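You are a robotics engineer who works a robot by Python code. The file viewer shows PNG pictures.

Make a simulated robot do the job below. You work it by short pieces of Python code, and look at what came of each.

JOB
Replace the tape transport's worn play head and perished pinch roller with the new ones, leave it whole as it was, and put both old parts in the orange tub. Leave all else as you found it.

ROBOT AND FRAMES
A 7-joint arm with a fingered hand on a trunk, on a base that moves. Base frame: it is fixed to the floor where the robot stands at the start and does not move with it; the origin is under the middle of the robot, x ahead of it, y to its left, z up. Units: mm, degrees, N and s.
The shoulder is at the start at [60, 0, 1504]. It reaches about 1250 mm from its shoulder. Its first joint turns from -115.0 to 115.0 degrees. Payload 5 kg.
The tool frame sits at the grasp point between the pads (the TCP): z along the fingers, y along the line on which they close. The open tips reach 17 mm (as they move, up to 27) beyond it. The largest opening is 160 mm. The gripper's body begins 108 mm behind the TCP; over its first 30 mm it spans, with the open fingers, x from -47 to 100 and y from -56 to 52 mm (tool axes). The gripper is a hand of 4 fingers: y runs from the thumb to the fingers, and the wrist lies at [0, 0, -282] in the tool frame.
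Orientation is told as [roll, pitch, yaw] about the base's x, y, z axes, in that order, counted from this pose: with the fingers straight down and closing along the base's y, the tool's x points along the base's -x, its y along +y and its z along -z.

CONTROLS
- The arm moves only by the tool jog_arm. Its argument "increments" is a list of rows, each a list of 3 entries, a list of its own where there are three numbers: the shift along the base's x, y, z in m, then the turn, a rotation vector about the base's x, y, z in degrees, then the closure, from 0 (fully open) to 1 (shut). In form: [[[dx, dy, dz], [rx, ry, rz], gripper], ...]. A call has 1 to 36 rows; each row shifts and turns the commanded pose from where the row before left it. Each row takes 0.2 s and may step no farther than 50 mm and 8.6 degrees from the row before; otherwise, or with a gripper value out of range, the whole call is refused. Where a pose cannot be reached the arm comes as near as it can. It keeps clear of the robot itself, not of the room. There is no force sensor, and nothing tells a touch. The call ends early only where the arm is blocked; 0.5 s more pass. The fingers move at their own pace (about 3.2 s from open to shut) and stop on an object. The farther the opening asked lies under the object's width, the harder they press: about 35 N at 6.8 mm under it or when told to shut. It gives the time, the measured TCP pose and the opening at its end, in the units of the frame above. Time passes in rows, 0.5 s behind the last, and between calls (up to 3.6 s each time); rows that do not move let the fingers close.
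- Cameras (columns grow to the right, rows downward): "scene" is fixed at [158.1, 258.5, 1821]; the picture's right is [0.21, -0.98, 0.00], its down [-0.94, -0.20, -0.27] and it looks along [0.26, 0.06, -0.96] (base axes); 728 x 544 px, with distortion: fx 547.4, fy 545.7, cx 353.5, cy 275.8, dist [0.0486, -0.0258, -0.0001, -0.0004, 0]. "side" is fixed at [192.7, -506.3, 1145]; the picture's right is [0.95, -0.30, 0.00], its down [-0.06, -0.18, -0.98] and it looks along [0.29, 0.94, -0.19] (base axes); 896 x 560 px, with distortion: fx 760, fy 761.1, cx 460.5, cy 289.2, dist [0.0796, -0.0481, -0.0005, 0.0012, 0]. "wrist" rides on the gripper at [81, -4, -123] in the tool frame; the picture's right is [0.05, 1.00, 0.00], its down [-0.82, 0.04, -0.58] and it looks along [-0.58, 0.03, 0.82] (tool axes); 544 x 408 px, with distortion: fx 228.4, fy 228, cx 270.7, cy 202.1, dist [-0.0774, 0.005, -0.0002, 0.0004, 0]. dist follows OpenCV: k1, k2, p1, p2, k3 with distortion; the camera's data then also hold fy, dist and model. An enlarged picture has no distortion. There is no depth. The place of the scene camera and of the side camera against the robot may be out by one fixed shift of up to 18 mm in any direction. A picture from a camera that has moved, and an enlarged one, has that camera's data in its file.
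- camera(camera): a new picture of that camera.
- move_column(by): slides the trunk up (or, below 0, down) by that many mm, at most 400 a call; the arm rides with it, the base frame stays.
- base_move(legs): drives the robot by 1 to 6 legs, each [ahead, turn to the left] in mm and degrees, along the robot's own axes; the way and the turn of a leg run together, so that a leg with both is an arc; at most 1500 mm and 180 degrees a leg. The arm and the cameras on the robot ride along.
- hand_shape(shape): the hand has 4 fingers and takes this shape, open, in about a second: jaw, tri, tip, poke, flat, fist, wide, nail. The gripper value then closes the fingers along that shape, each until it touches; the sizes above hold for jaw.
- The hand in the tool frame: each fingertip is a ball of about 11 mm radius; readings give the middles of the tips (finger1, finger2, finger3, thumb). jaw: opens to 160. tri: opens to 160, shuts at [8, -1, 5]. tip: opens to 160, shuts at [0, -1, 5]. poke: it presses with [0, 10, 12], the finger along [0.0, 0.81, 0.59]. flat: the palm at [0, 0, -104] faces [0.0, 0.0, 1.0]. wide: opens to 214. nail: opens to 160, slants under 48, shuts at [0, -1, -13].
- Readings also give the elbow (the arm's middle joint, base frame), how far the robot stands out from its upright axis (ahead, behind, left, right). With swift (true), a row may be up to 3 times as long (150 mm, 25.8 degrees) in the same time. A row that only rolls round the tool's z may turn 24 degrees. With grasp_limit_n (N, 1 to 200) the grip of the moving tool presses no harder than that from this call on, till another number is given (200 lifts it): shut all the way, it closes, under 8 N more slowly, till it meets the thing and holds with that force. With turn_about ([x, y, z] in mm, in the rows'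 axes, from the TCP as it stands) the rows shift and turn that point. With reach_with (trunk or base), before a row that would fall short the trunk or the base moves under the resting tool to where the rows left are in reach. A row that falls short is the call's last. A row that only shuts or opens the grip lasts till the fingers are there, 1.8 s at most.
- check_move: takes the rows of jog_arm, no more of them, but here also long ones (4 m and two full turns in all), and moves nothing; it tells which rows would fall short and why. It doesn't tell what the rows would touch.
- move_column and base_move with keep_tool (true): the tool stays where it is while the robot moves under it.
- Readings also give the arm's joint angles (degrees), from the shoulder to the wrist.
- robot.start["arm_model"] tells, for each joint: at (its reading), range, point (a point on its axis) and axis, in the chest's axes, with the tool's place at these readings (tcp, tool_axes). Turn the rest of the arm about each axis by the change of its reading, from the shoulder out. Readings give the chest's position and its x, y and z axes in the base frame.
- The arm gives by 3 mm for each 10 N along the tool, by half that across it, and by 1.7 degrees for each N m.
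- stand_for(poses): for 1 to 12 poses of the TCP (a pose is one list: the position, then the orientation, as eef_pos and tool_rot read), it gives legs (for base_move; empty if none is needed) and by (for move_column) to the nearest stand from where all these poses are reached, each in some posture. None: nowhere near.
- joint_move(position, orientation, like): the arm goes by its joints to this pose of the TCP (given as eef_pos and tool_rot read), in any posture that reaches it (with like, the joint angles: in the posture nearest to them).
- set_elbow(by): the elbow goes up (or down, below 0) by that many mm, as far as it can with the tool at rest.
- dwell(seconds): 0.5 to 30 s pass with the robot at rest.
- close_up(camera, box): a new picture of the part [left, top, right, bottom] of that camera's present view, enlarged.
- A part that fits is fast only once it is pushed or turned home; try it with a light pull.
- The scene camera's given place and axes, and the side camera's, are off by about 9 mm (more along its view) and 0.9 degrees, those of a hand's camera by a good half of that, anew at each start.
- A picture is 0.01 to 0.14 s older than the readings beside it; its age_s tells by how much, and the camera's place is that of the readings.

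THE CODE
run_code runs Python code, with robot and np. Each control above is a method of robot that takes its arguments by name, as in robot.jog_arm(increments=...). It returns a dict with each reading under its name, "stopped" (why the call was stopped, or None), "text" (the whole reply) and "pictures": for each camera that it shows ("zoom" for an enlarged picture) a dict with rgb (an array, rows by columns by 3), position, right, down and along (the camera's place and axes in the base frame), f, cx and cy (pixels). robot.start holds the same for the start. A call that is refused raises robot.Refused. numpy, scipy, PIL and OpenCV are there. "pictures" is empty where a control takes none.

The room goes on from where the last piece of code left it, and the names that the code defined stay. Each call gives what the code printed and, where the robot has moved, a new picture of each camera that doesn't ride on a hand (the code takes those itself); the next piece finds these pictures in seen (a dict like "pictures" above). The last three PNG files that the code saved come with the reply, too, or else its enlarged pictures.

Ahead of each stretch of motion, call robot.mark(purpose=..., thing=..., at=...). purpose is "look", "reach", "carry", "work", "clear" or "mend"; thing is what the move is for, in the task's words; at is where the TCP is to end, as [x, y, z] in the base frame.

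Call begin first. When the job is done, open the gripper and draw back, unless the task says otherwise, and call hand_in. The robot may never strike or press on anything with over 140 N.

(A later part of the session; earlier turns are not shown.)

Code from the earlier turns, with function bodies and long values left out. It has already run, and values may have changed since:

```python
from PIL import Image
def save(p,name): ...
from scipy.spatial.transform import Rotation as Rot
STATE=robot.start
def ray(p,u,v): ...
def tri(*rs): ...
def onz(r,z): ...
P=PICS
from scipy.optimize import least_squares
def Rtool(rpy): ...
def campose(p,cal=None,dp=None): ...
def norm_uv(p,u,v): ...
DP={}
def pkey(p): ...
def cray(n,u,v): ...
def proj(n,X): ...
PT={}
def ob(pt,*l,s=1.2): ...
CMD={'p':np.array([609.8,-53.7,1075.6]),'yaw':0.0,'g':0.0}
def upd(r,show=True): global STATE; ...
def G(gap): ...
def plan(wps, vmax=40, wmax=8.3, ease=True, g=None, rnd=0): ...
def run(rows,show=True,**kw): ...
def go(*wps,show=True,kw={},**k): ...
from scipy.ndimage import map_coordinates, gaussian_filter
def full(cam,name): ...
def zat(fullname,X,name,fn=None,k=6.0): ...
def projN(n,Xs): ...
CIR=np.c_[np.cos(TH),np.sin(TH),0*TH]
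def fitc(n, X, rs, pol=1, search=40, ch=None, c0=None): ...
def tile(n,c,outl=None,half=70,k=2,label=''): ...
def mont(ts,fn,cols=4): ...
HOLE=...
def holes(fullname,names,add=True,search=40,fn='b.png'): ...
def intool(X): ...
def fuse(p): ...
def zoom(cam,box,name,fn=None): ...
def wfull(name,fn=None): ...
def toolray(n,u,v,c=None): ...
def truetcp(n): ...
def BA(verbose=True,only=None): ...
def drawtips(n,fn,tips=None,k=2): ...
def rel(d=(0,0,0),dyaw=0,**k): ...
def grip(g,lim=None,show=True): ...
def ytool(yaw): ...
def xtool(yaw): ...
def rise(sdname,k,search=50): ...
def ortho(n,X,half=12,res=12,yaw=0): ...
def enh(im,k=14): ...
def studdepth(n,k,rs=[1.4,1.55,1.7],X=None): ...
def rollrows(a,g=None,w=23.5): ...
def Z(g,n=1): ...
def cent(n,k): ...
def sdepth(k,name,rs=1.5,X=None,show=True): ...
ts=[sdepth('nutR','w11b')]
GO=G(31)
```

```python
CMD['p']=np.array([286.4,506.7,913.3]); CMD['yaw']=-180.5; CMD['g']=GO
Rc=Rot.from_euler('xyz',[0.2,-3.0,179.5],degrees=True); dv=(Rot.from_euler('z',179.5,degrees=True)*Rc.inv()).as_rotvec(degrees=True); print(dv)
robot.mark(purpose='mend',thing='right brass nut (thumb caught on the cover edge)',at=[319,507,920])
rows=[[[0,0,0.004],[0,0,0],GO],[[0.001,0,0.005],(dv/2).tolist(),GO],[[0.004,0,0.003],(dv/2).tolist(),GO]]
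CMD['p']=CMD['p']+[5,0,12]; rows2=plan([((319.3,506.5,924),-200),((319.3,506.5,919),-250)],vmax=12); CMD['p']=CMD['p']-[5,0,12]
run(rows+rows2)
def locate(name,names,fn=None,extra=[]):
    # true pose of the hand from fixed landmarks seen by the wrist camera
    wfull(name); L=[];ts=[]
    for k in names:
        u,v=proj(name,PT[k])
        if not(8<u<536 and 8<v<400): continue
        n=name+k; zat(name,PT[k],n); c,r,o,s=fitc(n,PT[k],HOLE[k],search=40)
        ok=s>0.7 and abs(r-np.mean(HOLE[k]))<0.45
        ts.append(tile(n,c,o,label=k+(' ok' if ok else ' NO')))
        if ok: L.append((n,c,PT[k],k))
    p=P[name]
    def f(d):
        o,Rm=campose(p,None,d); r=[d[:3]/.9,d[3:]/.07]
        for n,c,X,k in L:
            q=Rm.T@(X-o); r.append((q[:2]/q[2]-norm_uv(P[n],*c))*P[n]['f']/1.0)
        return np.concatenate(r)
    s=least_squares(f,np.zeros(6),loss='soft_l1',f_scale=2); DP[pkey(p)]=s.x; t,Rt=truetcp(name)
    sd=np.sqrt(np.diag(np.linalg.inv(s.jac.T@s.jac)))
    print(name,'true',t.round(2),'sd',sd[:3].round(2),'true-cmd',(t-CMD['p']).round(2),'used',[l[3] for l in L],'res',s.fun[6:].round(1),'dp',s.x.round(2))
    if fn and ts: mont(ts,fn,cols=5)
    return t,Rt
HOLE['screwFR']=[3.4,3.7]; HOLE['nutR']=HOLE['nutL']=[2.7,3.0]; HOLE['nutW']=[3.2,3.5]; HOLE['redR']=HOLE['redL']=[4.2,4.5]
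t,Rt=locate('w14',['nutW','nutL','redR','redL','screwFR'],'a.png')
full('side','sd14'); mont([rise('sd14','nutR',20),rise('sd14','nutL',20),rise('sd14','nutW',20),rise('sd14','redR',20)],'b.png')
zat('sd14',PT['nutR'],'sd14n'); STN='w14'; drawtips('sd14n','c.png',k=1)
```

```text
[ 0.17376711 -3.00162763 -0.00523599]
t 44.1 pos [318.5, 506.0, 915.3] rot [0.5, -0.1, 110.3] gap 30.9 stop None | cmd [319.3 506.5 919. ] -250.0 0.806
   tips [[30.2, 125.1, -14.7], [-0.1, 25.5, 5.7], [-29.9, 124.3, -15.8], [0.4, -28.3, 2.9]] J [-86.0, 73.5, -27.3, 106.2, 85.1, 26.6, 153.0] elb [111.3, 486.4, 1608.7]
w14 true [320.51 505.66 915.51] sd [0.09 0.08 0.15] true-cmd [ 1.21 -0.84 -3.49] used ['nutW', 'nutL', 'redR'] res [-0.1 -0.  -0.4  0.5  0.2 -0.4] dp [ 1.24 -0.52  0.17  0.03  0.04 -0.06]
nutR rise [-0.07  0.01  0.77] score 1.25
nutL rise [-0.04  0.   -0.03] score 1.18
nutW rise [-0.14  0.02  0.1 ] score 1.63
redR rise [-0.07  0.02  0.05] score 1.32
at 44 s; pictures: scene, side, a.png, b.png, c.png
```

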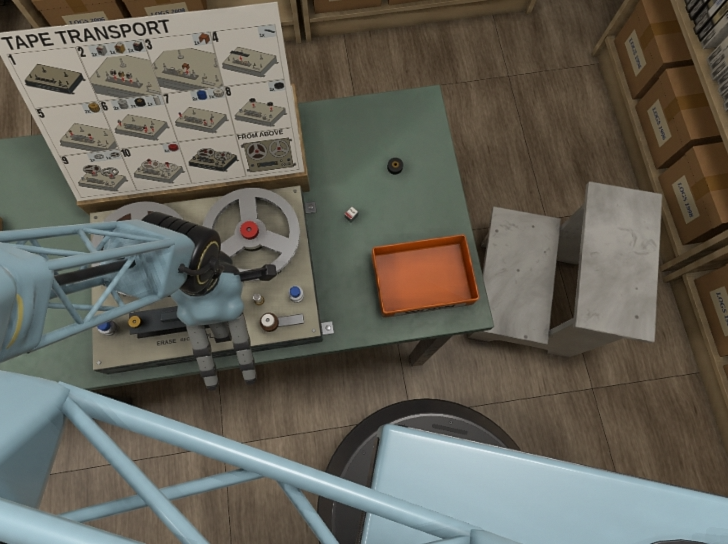

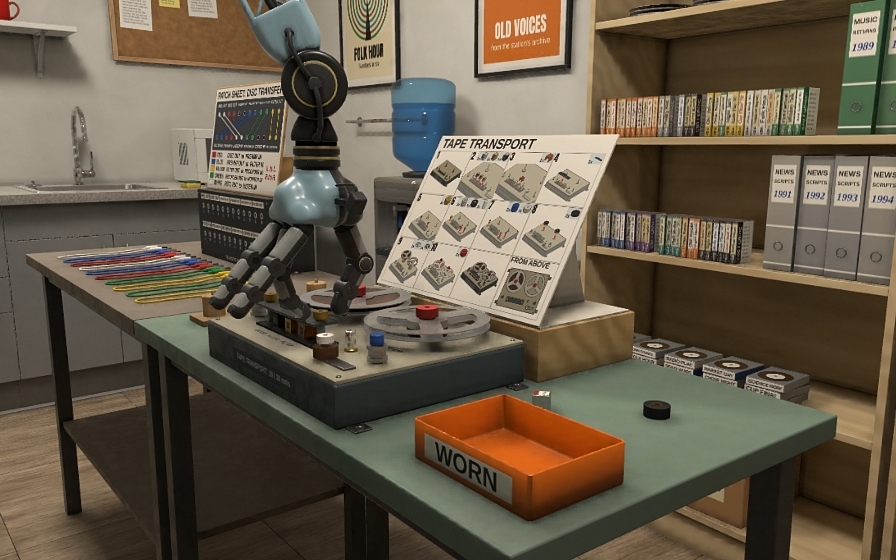

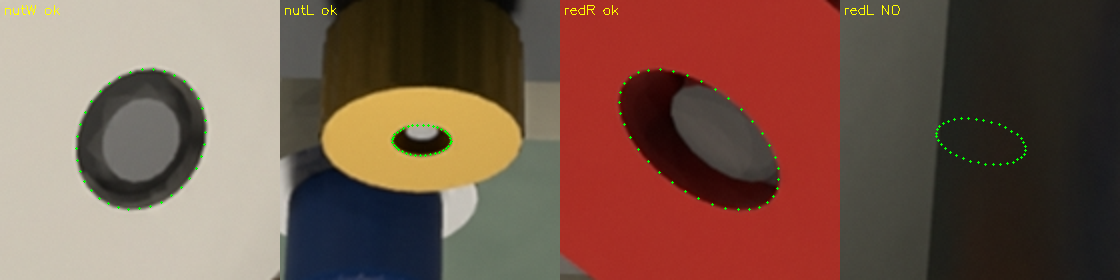

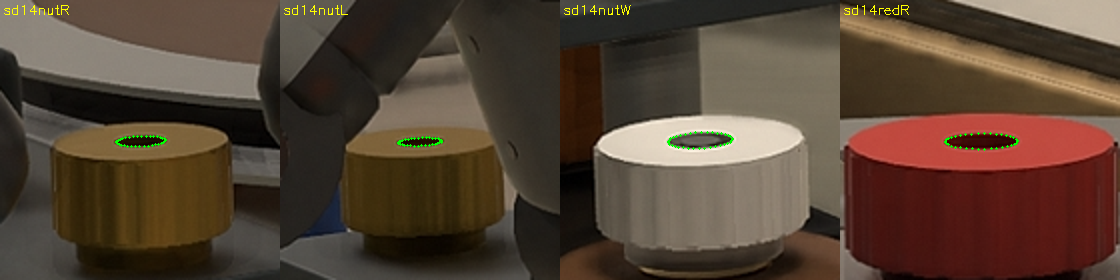

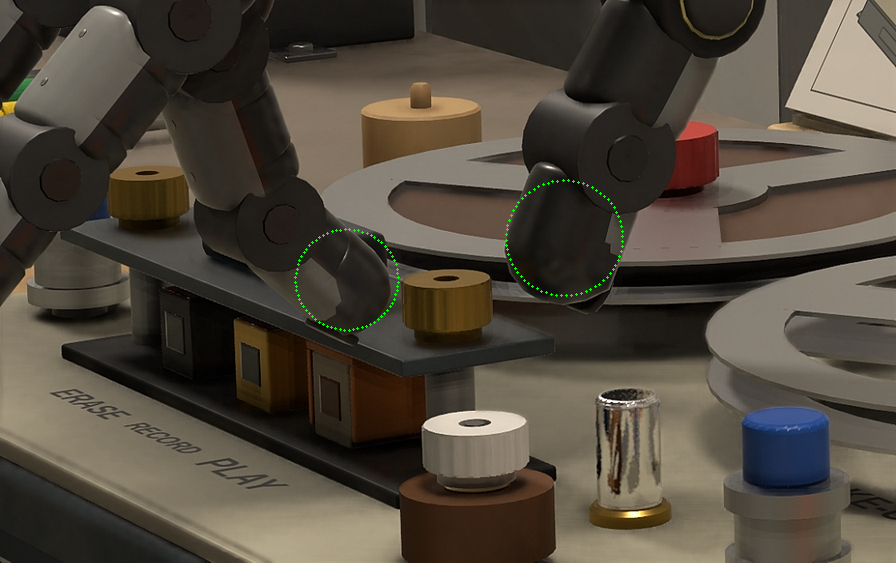

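```python
robot.mark(purpose='work',thing='right brass nut of the head cover (unscrew)',at=[319,507,912])
d=np.array([PT['nutR'][0],PT['nutR'][1],912.1])-0.8*ytool(-250)-t
run([[(d/2000).tolist(),[0,0,0],GO]]*2+Z(1.0),grasp_limit_n=25)
t,Rt=locate('w15',['nutW','nutL','redR'])
assert t[2]>911.0
run([[[0,0,-0.0012],[0,0,6],1.0]]+rollrows(229,1.0,w=18))
mont([sdepth('nutR','w16',X=PT['nutR']+[0,0,1.2])],'a.png')
t,Rt=locate('w16b',['nutW','nutL','redR','redL','screwFR'],'b.png')
```

```text
t 47.1 pos [319.5, 506.8, 913.0] rot [0.5, -0.1, 110.3] gap 14.7 stop None | cmd [318.9 508.  915.6] -250.0 1.0
   tips [[30.5, 97.4, 4.4], [0.2, 17.0, 6.6], [-29.6, 98.3, 3.2], [-0.5, -18.3, 4.0]] J [-85.9, 73.8, -27.1, 105.8, 85.1, 26.5, 153.0] elb [111.9, 486.7, 1606.7]
w15 true [320.42 507.24 912.11] sd [0.09 0.08 0.14] true-cmd [ 1.49 -0.73 -3.49] used ['nutW', 'nutL', 'redR'] res [-0.2  0.1 -0.   0.3  0.2 -0.4] dp [ 0.59  0.25 -0.81  0.02  0.03 -0.03]
t 50.6 pos [305.4, 512.2, 916.0] rot [0.4, 1.0, -14.3] gap 6.1 stop None | cmd [318.9 508.  914.4] -15.0 1.0
   tips [[29.8, 94.3, 4.1], [-0.2, 5.9, 1.4], [-29.5, 93.8, 4.4], [-0.6, -9.4, 0.0]] J [-63.6, 68.0, -0.4, 106.4, 16.3, 5.6, -28.1] elb [269.5, 429.2, 1651.9]
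w16 nutR stud depth 2.06 contrast 3.2 hole r 3.03
w16b true [305.93 511.61 916.06] sd [0.09 0.14 0.09] true-cmd [-13.     3.64   1.66] used ['nutW', 'nutL', 'redR', 'screwFR'] res [-0.3 -0.2 -0.1  0.2  0.3  0.6  0.3 -0.4] dp [ 0.28 -0.45 -0.19  0.02 -0.04 -0.03]
at 51 s; pictures: scene, side, a.png, b.png
```

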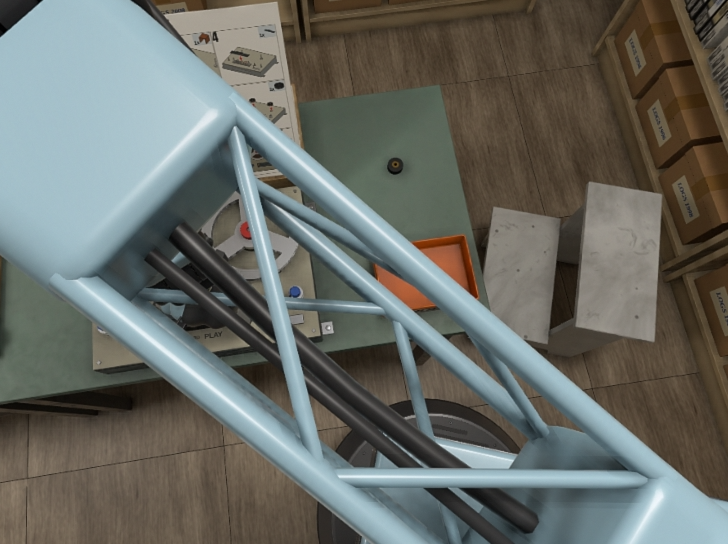

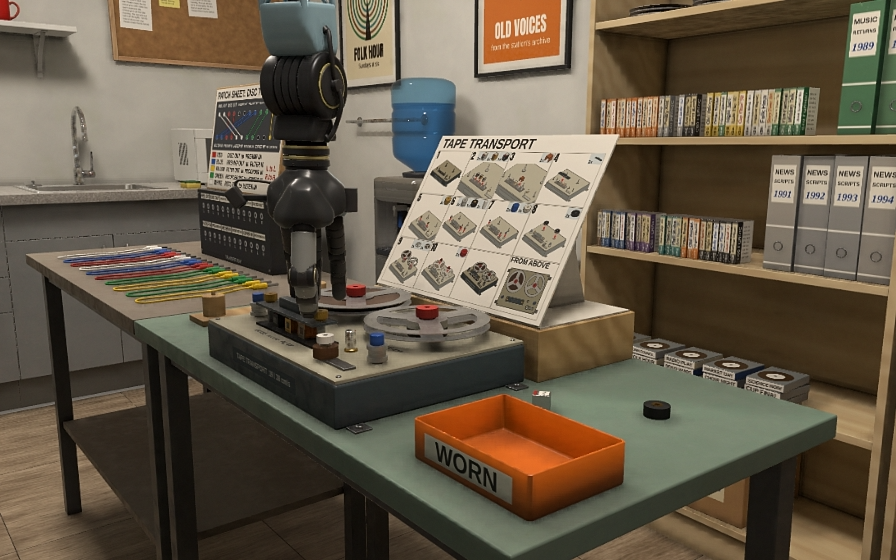

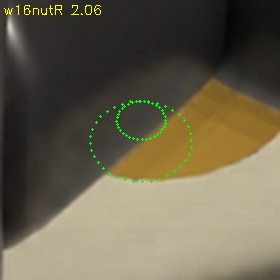

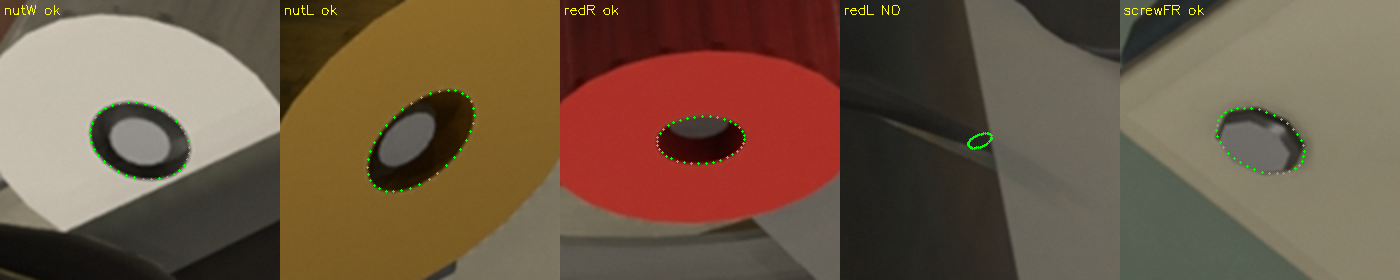

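```python
full('side','sd16'); mont([rise('sd16','nutR',20),rise('sd16','nutW',20)],'b.png')
zat('sd16',PT['nutR'],'sd16n','a.png'); zoom('wrist',[205,160,345,265],'w16t'); STN='w16b'; drawtips('w16t','c.png')
```

```text
nutR rise [-0.02  0.    1.35] score 0.98
nutW rise [-0.16  0.02  0.1 ] score 1.52
at 51 s; pictures: b.png, a.png, c.png
```

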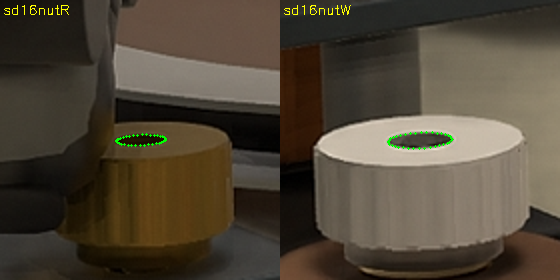

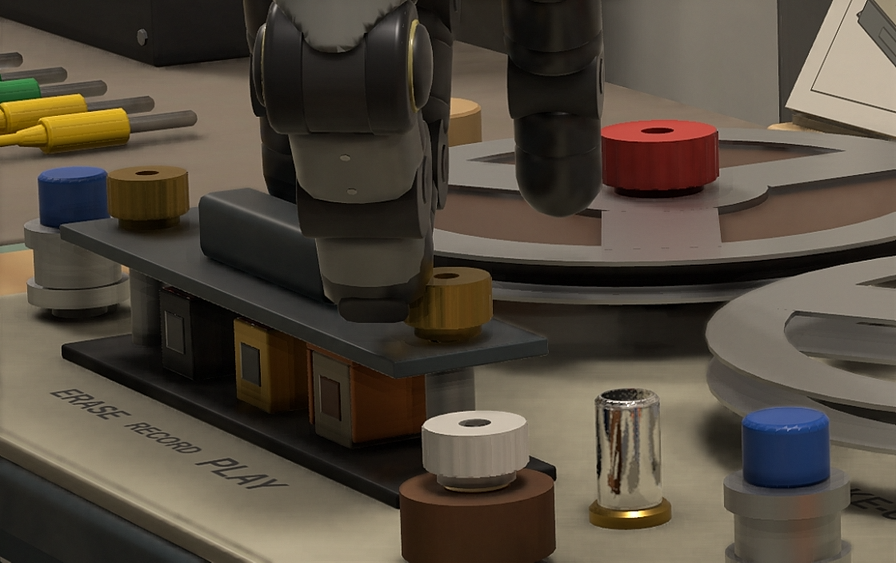

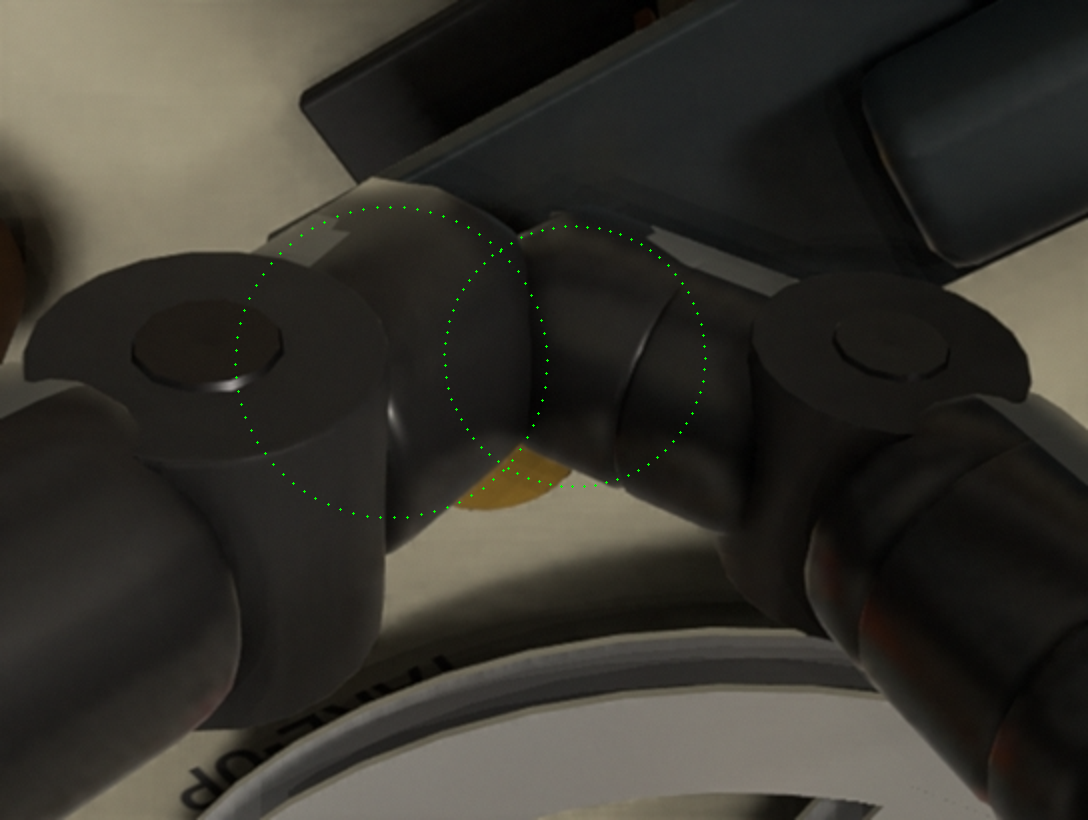

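```python
robot.mark(purpose='work',thing='right brass nut of the head cover (unscrew)',at=[319,507,913])
run([[[0,0,0.002],[0,0,0],GO]]*2+Z(GO,3)+[[[0,0,0.001],[0,0,0],GO]],grasp_limit_n=200)
assert np.linalg.norm(np.array(STATE['eef_pos'][:2])-PT['nutR'][:2])<3.5
run(rollrows(-235,GO,w=20))
t,Rt=locate('w17',['nutW','nutL','redR'])
d=np.array([PT['nutR'][0],PT['nutR'][1],913.0])-0.8*ytool(-250)-t
run([[(d/2000).tolist(),[0,0,0],GO]]*2+Z(G(14)))
t,Rt=locate('w18',['nutW','nutL','redR']); print('nut in tool',(Rt.T@(PT['nutR']+[0,0,1.3]-t)).round(2))
run(rollrows(170,w=18))
t,Rt=locate('w19',['nutW','nutL','redR','redL','screwFR']); print('nut in tool',(Rt.T@(PT['nutR']+[0,0,1.7]-t)).round(2))
full('side','sd19'); mont([rise('sd19','nutR',25),sdepth('nutR','w19b',X=PT['nutR']+[0,0,1.6])],'b.png'); zat('sd19',PT['nutR'],'sd19n','a.png')
```

```text
t 52.3 pos [319.2, 507.5, 917.5] rot [0.2, 0.2, -14.5] gap 29.8 stop None | cmd [318.9 508.  919.4] -15.0 0.806
   tips [[30.3, 121.8, -12.6], [-0.5, 26.4, 7.2], [-29.8, 123.2, -12.6], [-0.4, -27.3, 4.2]] J [-63.8, 67.8, -1.5, 106.4, 16.0, 5.8, -28.0] elb [273.0, 433.0, 1653.4]
t 55.7 pos [319.0, 507.7, 917.2] rot [0.3, -0.1, 110.4] gap 29.8 stop None | cmd [318.9 508.  919.4] -250.0 0.806
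   tips [[30.3, 121.8, -12.6], [-0.5, 26.4, 7.2], [-29.8, 123.2, -12.6], [-0.4, -27.3, 4.2]] J [-86.3, 73.2, -27.5, 106.3, 85.1, 26.5, 153.2] elb [107.1, 488.3, 1608.5]
w17 true [320.19 507.3  916.8 ] sd [0.1  0.08 0.15] true-cmd [ 1.27 -0.67 -2.6 ] used ['nutW', 'nutL', 'redR'] res [-0.3 -0.   0.   0.8  0.3 -0.5] dp [ 0.45 -0.24  0.08  0.05  0.06 -0.03]
t 57.4 pos [318.7, 506.6, 912.3] rot [0.2, -0.1, 110.5] gap 16.7 stop None | cmd [318.9 507.8 915.6] -250.0 0.912
   tips [[29.9, 108.0, -1.4], [-0.1, 17.1, 5.0], [-29.4, 110.8, -3.6], [0.1, -18.7, 2.8]] J [-86.6, 74.1, -27.9, 106.0, 86.2, 27.0, 152.6] elb [107.6, 487.9, 1605.4]
w18 true [319.98 506.74 912.13] sd [0.09 0.08 0.14] true-cmd [ 1.11 -1.05 -3.46] used ['nutW', 'nutL', 'redR'] res [-0.1  0.2 -0.2  0.4  0.2 -0.5] dp [ 0.74 -0.24 -0.02  0.02  0.04 -0.07]
nut in tool [-0.3   0.5   4.98]
t 60.2 pos [318.6, 507.0, 913.2] rot [0.4, -0.1, -79.4] gap 16.5 stop None | cmd [318.9 507.8 915.6] -80.0 0.912
   tips [[29.9, 102.4, 2.3], [-0.2, 17.1, 5.1], [-30.8, 94.9, 3.8], [0.2, -19.4, 2.9]] J [-70.1, 68.4, -8.5, 106.4, 55.3, 9.2, 1.8] elb [223.1, 448.5, 1645.9]
w19 true [318.93 506.61 913.02] sd [0.18 0.65 0.57] true-cmd [ 0.06 -1.18 -2.58] used ['nutW', 'screwFR'] res [ 0.1  0.1 -0.1 -0.2] dp [ 0.23  0.07 -0.18  0.01  0.   -0.  ]
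nut in tool [0.17 0.46 5.46]
nutR rise [-0.07  0.01  1.68] score 1.25
w19b nutR stud depth 2.54 contrast 78.6 hole r 2.86
at 60 s; pictures: scene, side, b.png, a.png
```

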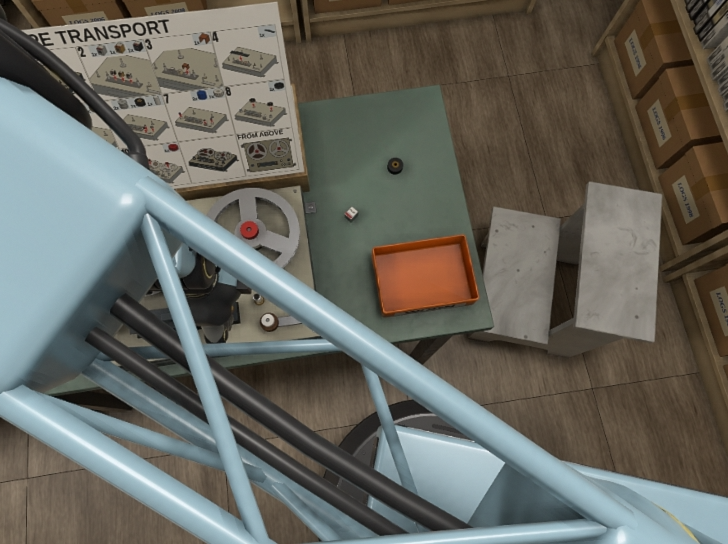

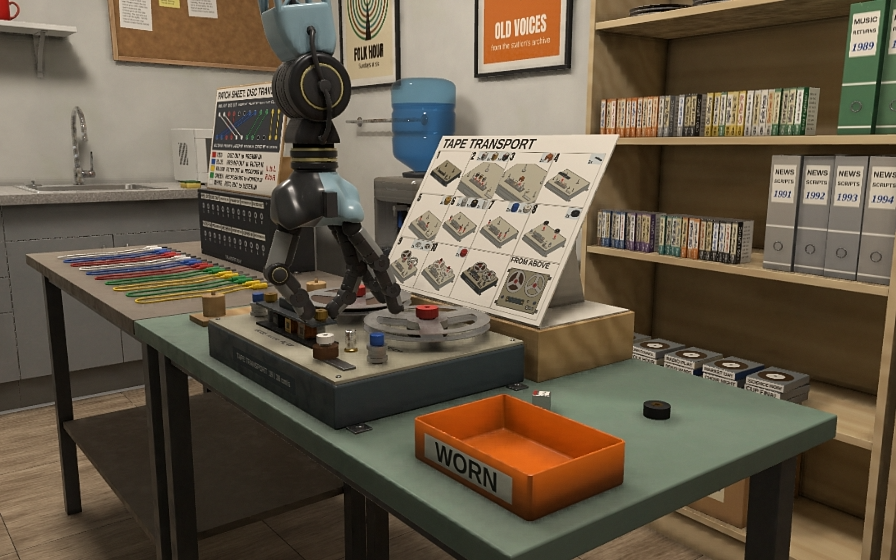

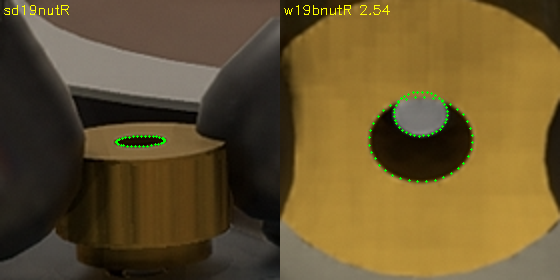

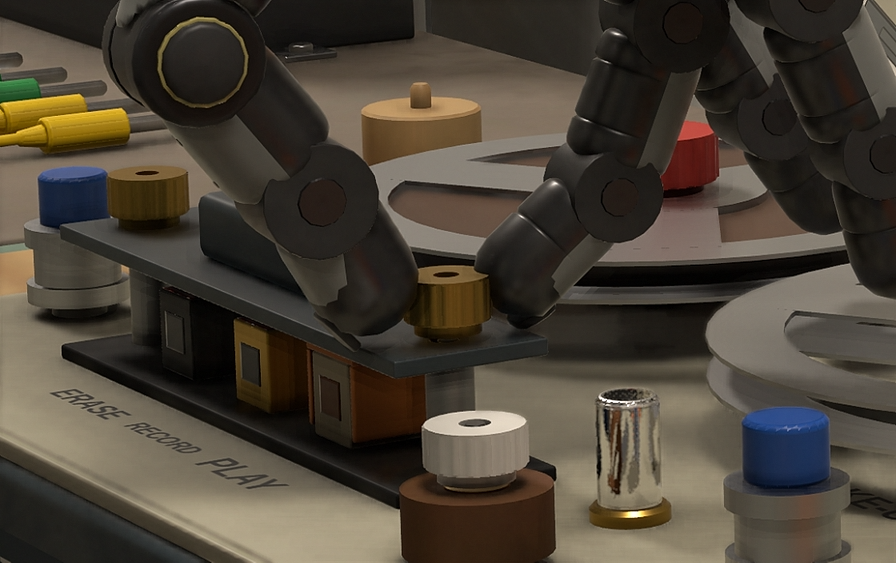

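```python
run([[[0,0,0.0002],[0,0,a],CMD['g']] for a in [5,8.4,8.4,8.4,8.4,8.4,8,5]])
t,Rt=locate('w20',['nutW','nutL','redR','redL','screwFR']); print('nut in tool',(Rt.T@(PT['nutR']+[0,0,1.8]-t)).round(2))
mont([sdepth('nutR','w20b',X=PT['nutR']+[0,0,1.8])],'b.png'); zoom('wrist',[205,160,345,240],'w20t','a.png')
```

```text
t 62.5 pos [319.4, 506.0, 915.1] rot [0.3, 0.0, -19.4] gap 15.7 stop None | cmd [318.9 507.8 917.2] -20.0 0.912
   tips [[29.9, 102.4, 2.3], [-0.1, 18.2, 5.5], [-30.8, 94.9, 3.8], [-0.1, -18.9, 4.6]] J [-64.8, 67.8, -2.5, 106.7, 24.8, 5.7, -31.1] elb [262.0, 432.1, 1647.3]
w20 true [319.41 505.64 914.01] sd [0.08 0.13 0.08] true-cmd [ 0.54 -2.15 -3.18] used ['nutW', 'nutL', 'redR', 'redL', 'screwFR'] res [ 0.1  0.3 -0.5 -0.1  0.1  0.1  0.5  0.2  0.  -0.7] dp [ 0.08 -0.02 -0.72  0.04 -0.05  0.01]
nut in tool [0.43 1.08 6.36]
w20b nutR stud depth 2.7 contrast 38.4 hole r 2.86
at 63 s; pictures: scene, side, b.png, a.png
```

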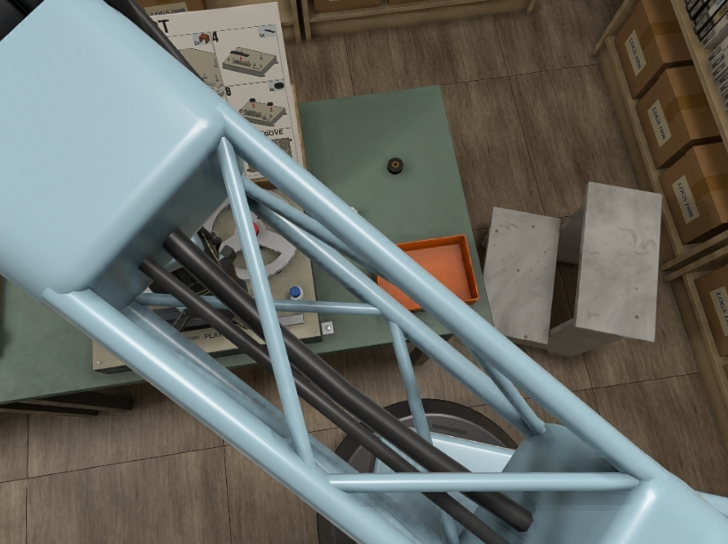

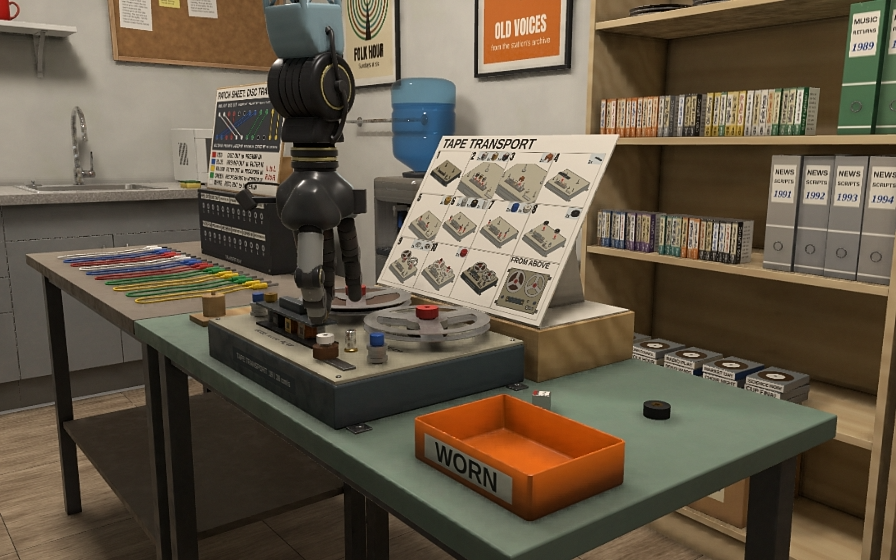

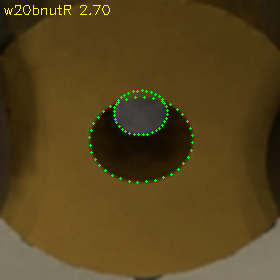

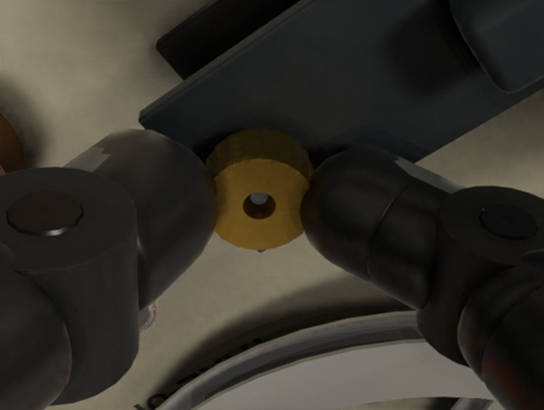

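```python
def zrow(d,g,dyaw=0): return [[(np.array(d,float)/1000).tolist(),[0,0,float(dyaw)],g]]
def stroke(cmdpos,y0,y1,gg,go_=None,lift=3.5,w=20):
    # open, wind back to y0 a little higher, come down, pinch, turn to y1
    go_=GO if go_ is None else go_
    cmdpos=np.array(cmdpos,float); s=np.sign(y0-CMD['yaw']); up=cmdpos+[0,0,lift]-CMD['p']
    rows=Z(go_)+zrow(up,go_,5*s)+rollrows(y0-CMD['yaw']-10*s,go_,w=22)+zrow([0,0,-lift],go_,5*s)+Z(gg)+rollrows(y1-y0,gg,w=w)
    return run(rows)
LM=['nutW','nutL','redR','redL','screwFR']
def chk(k,rise_,name,fn='b.png',rs=1.5,lm=None):
    t,Rt=locate(name,lm or [l for l in LM if l!=k]); print('nut in tool',(Rt.T@(PT[k]+[0,0,rise_]-t)).round(2))
    tl=sdepth(k,name+'b',rs=rs,X=PT[k]+[0,0,rise_]); mont([tl],fn); zoom('wrist',[205,160,345,240],name+'t','a.png'); return t,Rt
stroke([318.7,508.0,916.2],-250,-18,G(14))
chk('nutR',2.3,'w21')
```

```text
t 71.2 pos [320.7, 507.6, 914.1] rot [0.4, 0.2, -17.5] gap 16.6 stop None | cmd [318.7 508.  916.2] -18.0 0.912
   tips [[29.7, 95.0, 4.2], [-0.1, 18.2, 5.5], [-30.8, 94.9, 3.8], [0.5, -19.7, 2.4]] J [-63.1, 68.2, -0.6, 106.3, 8.3, 5.1, -17.5] elb [275.5, 428.8, 1648.9]
w21 true [319.27 506.29 913.44] sd [0.08 0.13 0.09] true-cmd [ 0.57 -1.71 -2.76] used ['nutW', 'nutL', 'redR', 'screwFR'] res [-0.5  0.2 -0.1 -0.1  0.3  0.3  0.4 -0.5] dp [-1.19 -0.73 -0.42  0.02 -0.02  0.02]
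nut in tool [0.06 0.52 5.28]
w21b nutR stud depth 3.22 contrast 35.2 hole r 2.86
at 71 s; pictures: scene, side, b.png, a.png
```

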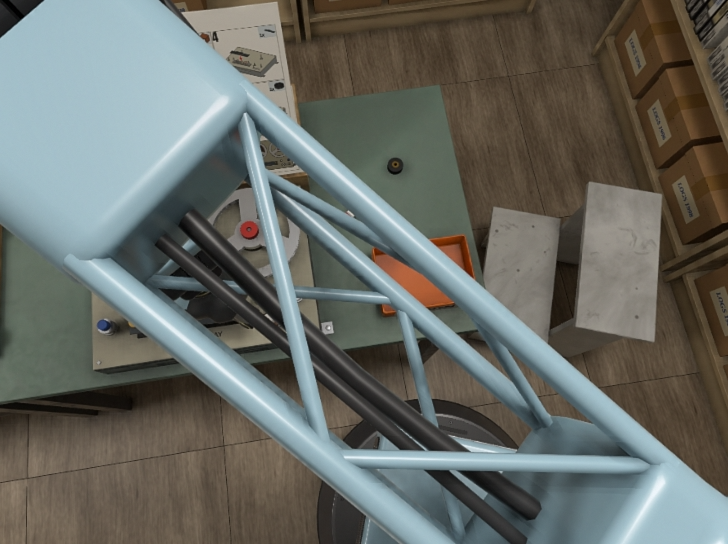

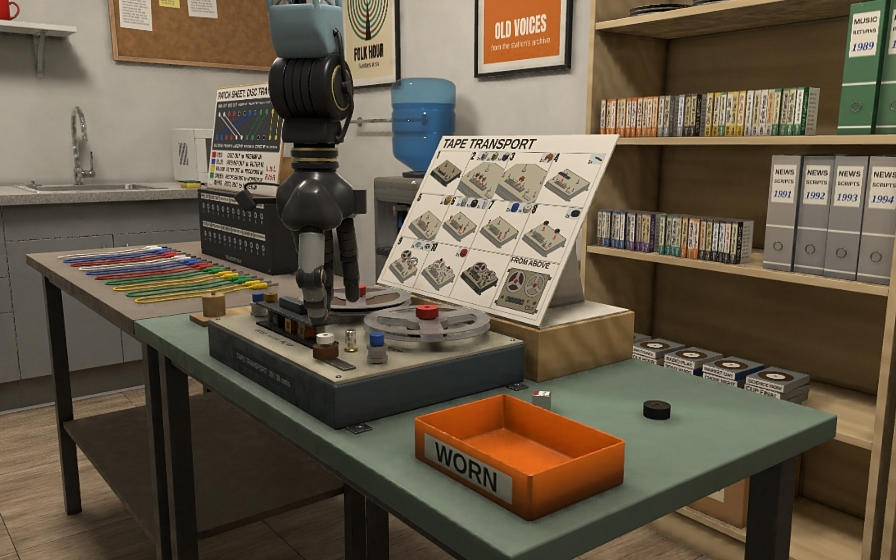

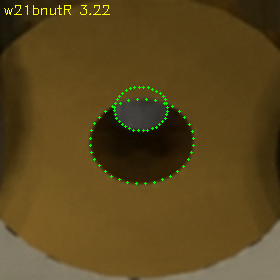

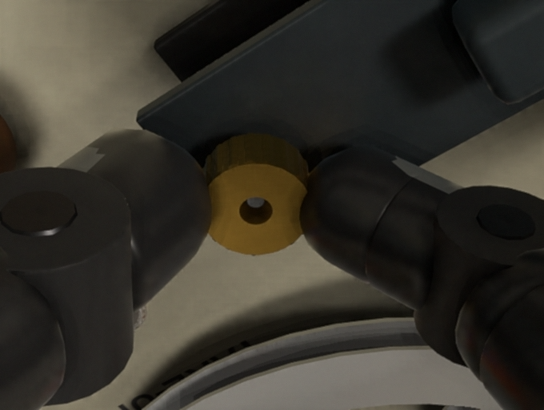

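```python
stroke([318.7,508.0,916.4],-250,-18,G(14))
chk('nutR',2.8,'w22')
```

```text
t 79.7 pos [316.6, 509.0, 914.2] rot [0.3, -0.2, -17.2] gap 17.2 stop None | cmd [318.7 508.  916.4] -18.0 0.912
   tips [[29.7, 95.0, 4.2], [0.2, 16.0, 5.6], [-30.8, 94.9, 3.8], [0.5, -19.7, 2.4]] J [-64.1, 68.1, -1.6, 106.3, 13.4, 5.5, -22.3] elb [266.3, 432.3, 1651.7]
w22 true [318.83 507.23 914.06] sd [0.08 0.13 0.09] true-cmd [ 0.13 -0.77 -2.34] used ['nutW', 'nutL', 'redR', 'screwFR'] res [-0.3  0.2 -0.1  0.1  0.3  0.2  0.2 -0.4] dp [ 1.38 -0.7  -0.31  0.   -0.02 -0.  ]
nut in tool [-0.62 -0.23  5.4 ]
w22b nutR stud depth 3.74 contrast 35.7 hole r 2.86
at 80 s; pictures: scene, side, b.png, a.png
```

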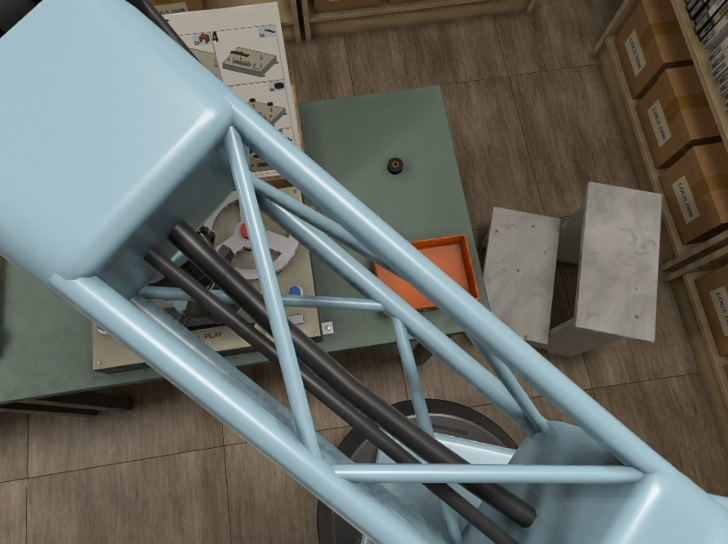

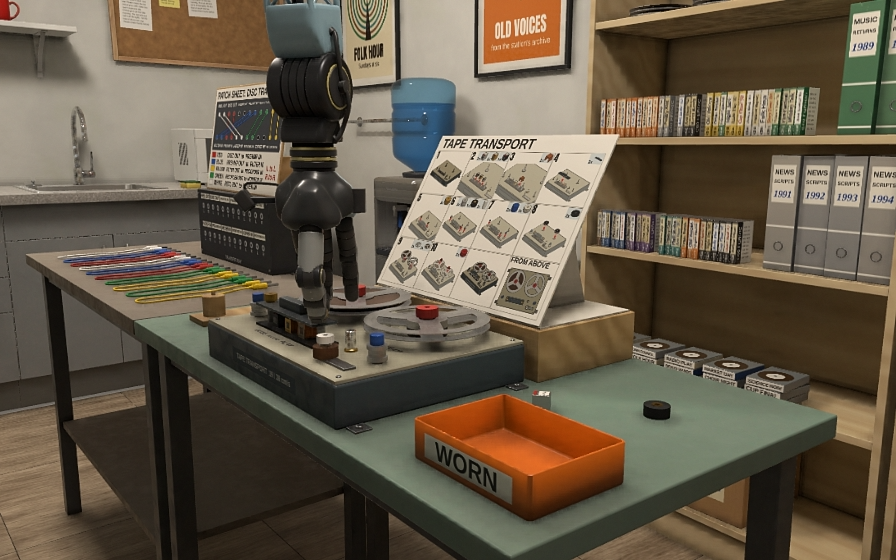

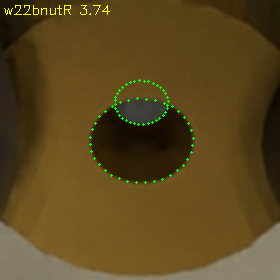

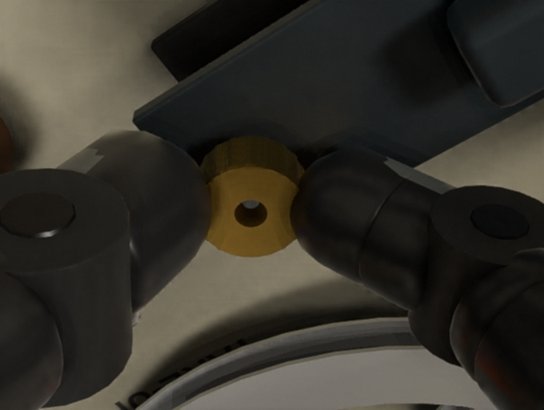

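```python
def wrise(k,name,guess,lm=None):
    t,Rt=locate(name,lm or [l for l in LM if l!=k]); X=PT[k]+[0,0,guess]; n=name+k; zat(name,X,n); c,r,o,s=fitc(n,X,HOLE[k],search=45)
    o_,d=cray(n,*c); tt=((X-o_)[:2]@d[:2])/(d[:2]@d[:2]); Y=o_+tt*d; nt=Rt.T@(Y-t)
    print('   ',k,'rise',round(Y[2]-PT[k][2],2),'side',(Y-X)[:2].round(2),'r',round(r,2),'s',round(s,2),'in tool',nt.round(2))
    return Y[2]-PT[k][2],nt,s,tile(n,c,o,label=n)
rz,nt,s,tl=wrise('nutR','w22c',2.8); ts=[]
for i in range(3):
    stroke([318.8,507.8,913.8+rz],-255,-16,G(14),w=22)
    r2,nt,s,tl=wrise('nutR','w23_%d'%i,rz+.53); ts.append(sdepth('nutR','w23b%d'%i,X=PT['nutR']+[0,0,r2]))
    dz=r2-rz; rz=r2
    if abs(dz-.53)>.2 or abs(nt[0])>1.5 or s<.6: break
mont(ts,'b.png'); zoom('wrist',[205,160,345,240],'w23t','a.png')
```

```text
w22c true [318.82 507.25 914.05] sd [0.08 0.13 0.08] true-cmd [ 0.12 -0.75 -2.35] used ['nutW', 'nutL', 'redR', 'screwFR'] res [-0.1  0.1 -0.2  0.1  0.2  0.3  0.1 -0.3] dp [ 1.38 -0.68 -0.32 -0.   -0.02 -0.01]
    nutR rise 2.71 side [0.01 0.06] r 2.86 s 0.86 in tool [-0.63 -0.19  5.48]
t 88.3 pos [318.4, 507.2, 914.1] rot [0.6, -0.1, -15.1] gap 16.8 stop None | cmd [318.8 507.8 916.5] -16.0 0.912
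   tips [[30.3, 107.6, -1.1], [-0.2, 17.2, 5.8], [-29.7, 94.6, 4.7], [0.5, -19.7, 2.4]] J [-65.1, 68.0, -2.8, 106.6, 29.4, 5.5, -39.8] elb [260.8, 434.8, 1650.1]
w23_0 true [318.98 506.48 914.23] sd [0.08 0.13 0.09] true-cmd [ 0.18 -1.32 -2.28] used ['nutW', 'nutL', 'redR', 'screwFR'] res [-0.4 -0.  -0.   0.1  0.2  0.4  0.3 -0.5] dp [ 0.2  -0.25 -0.08  0.03 -0.02 -0.03]
    nutR rise 4.81 side [-0.   -0.01] r 2.76 s 0.82 in tool [-0.29  0.42  3.57]
w23b0 nutR stud depth 5.34 contrast 3.9 hole r 2.74
at 88 s; pictures: scene, side, b.png, a.png
```

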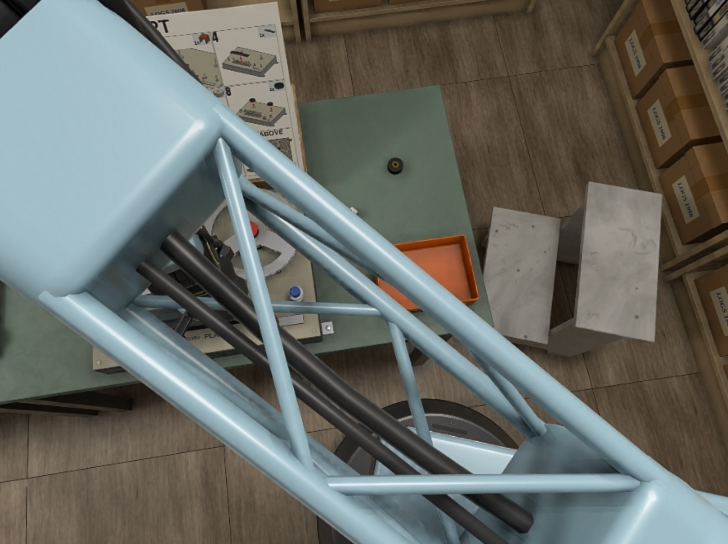

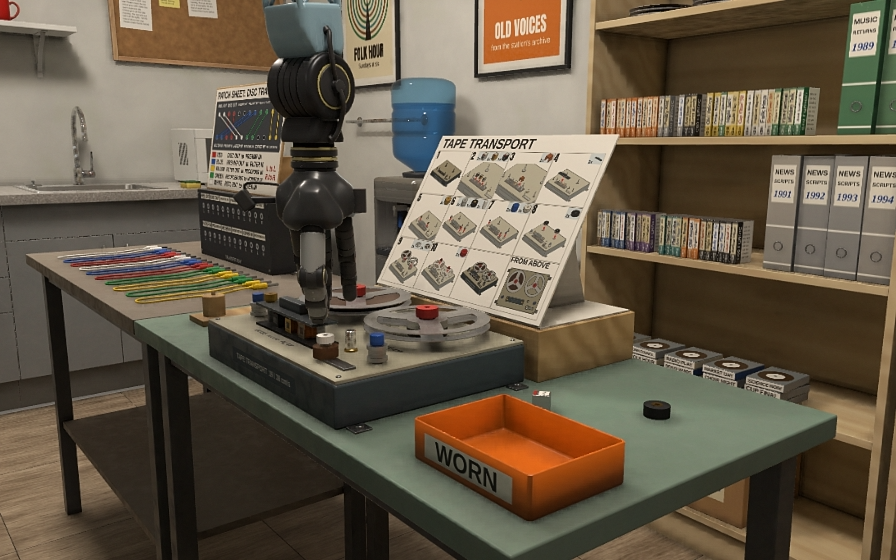

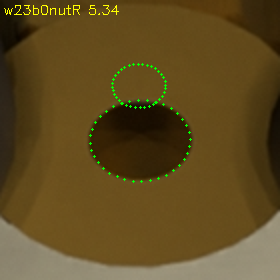

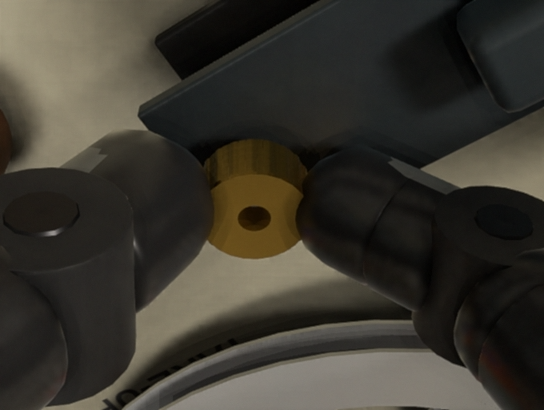

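```python
full('side','sd23'); zat('sd23',PT['nutR'],'sd23n','a.png',k=10)
for n in ['w22cnutR','w23_0nutR']: pass
Image.fromarray(np.hstack([P['w22cnutR']['rgb'],P['w23_0nutR']['rgb']])).resize((1632,615),Image.BICUBIC).save('b.png')
```

```text
at 88 s; pictures: a.png, b.png
```

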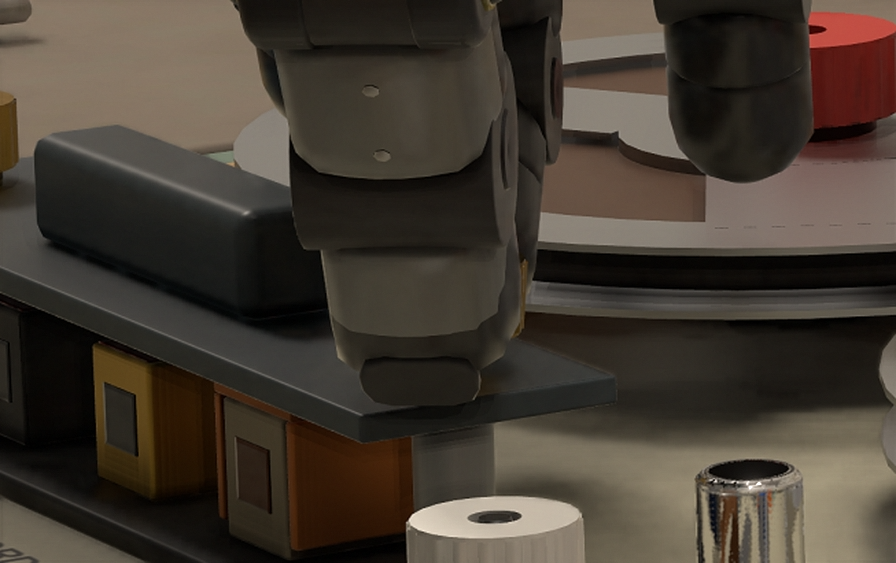

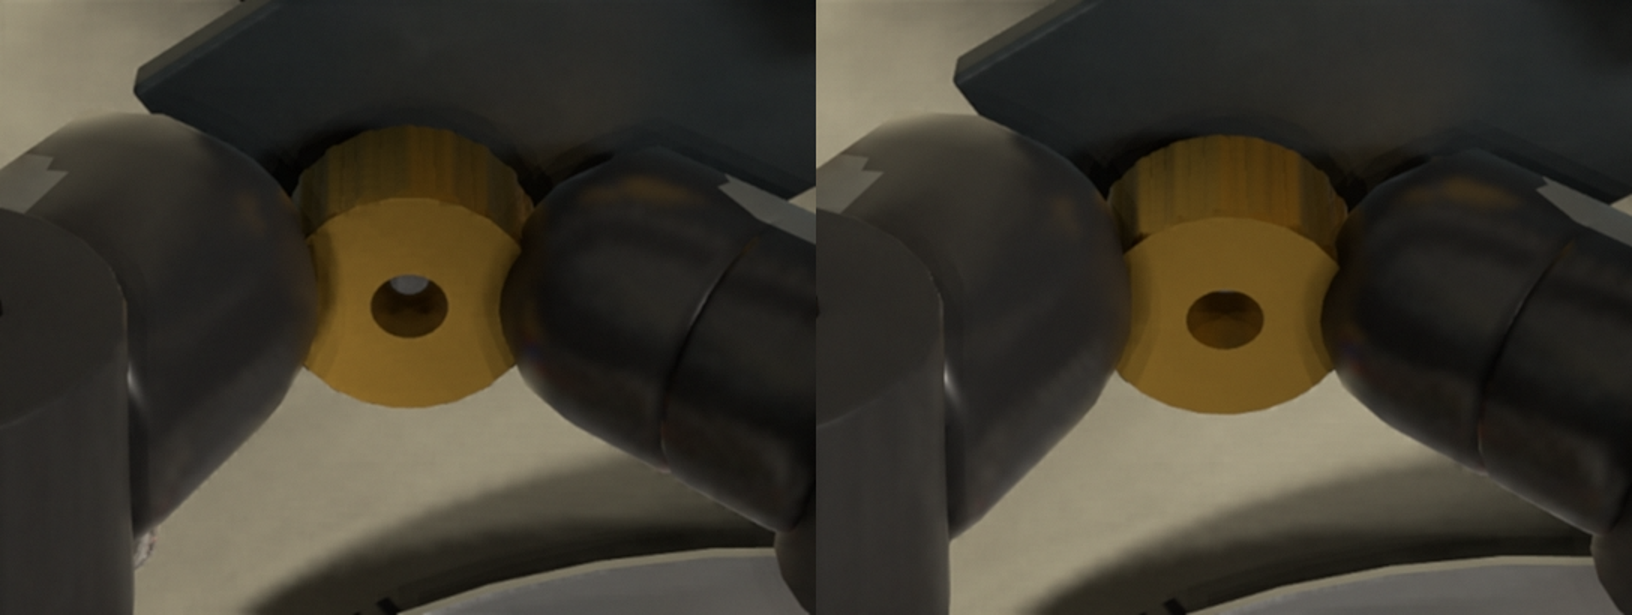

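```python
U_=(PT['nutR']-PT['nutL']); U_[2]=0; U_/=np.linalg.norm(U_); V_=np.array([-U_[1],U_[0],0]); O_=PT['nutR']*[1,1,0]; DYAW=np.degrees(np.arctan2(V_[1],V_[0])); print(U_,V_,DYAW)
def uvz(u,v,z): return O_+u*U_+v*V_+[0,0,z]
def touv(X): return np.array([(X-O_)@U_,(X-O_)@V_,X[2]])
for nm,(a,b),z in [('tabFR',(495,328),798),('tabF2',(200,372),798),('deckFR',(321,335),859),('deckBR',(300,186),859),('tubFL',(378,316),842),('tubBL',(371.5,246),842),('tubFR',(479,301),842),('blockFR',(310,177),870)]:
    print(nm,touv(onz(cray('scene0',a,b),z)).round(0))
for k in ['roller','headFR','headBL','nutW','cap','blueR','redR','redL','brk','brkF']: print(k,touv(PT[k]).round(1))
robot.mark(purpose='carry',thing='right brass nut (off its stud)',at=[319,507,935])
run([[[0,0,z/1000],[0,0,0],CMD['g']] for z in [1.5,2.5,3,3,4,4,2]])
wfull('w24'); zoom('wrist',[205,160,345,240],'w24t','a.png'); full('side','sd24'); zat('sd24',PT['nutR'],'sd24n','b.png')
```

```text
[ 0.34825292 -0.93740061  0.        ] [0.93740061 0.34825292 0.        ] 20.380493140422086
tabFR [478. -87. 798.]
tabF2 [-80. -86. 798.]
deckFR [151. -62. 859.]
deckBR [150. 232. 859.]
tubFL [259. -40. 842.]
tubBL [268.  96. 842.]
tubFR [448. -39. 842.]
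blockFR [172. 242. 870.]
roller [347.1 273.2 813.5]
headFR [239.4 165.7 818.3]
headBL [245.2 192.5 818.3]
nutW [ 64.  -28.  890.8]
cap [ 49.2  17.2 886.9]
blueR [117.1  15.  896.4]
redR [ 50.  140.3 901.6]
redL [-146.2  140.1  901.6]
brk [164.3 210.1 803.4]
brkF [164.3 -40.1 802.6]
t 90.4 pos [319.4, 505.3, 934.7] rot [0.5, 0.0, -15.6] gap 16.7 stop None | cmd [318.8 507.8 936.5] -16.0 0.912
   tips [[30.3, 107.6, -1.1], [-0.2, 17.2, 5.8], [-29.7, 94.6, 4.7], [0.5, -19.7, 2.4]] J [-65.5, 65.7, -3.4, 108.2, 29.3, 6.5, -39.0] elb [253.5, 428.6, 1669.0]
at 90 s; pictures: scene, side, a.png, b.png
```

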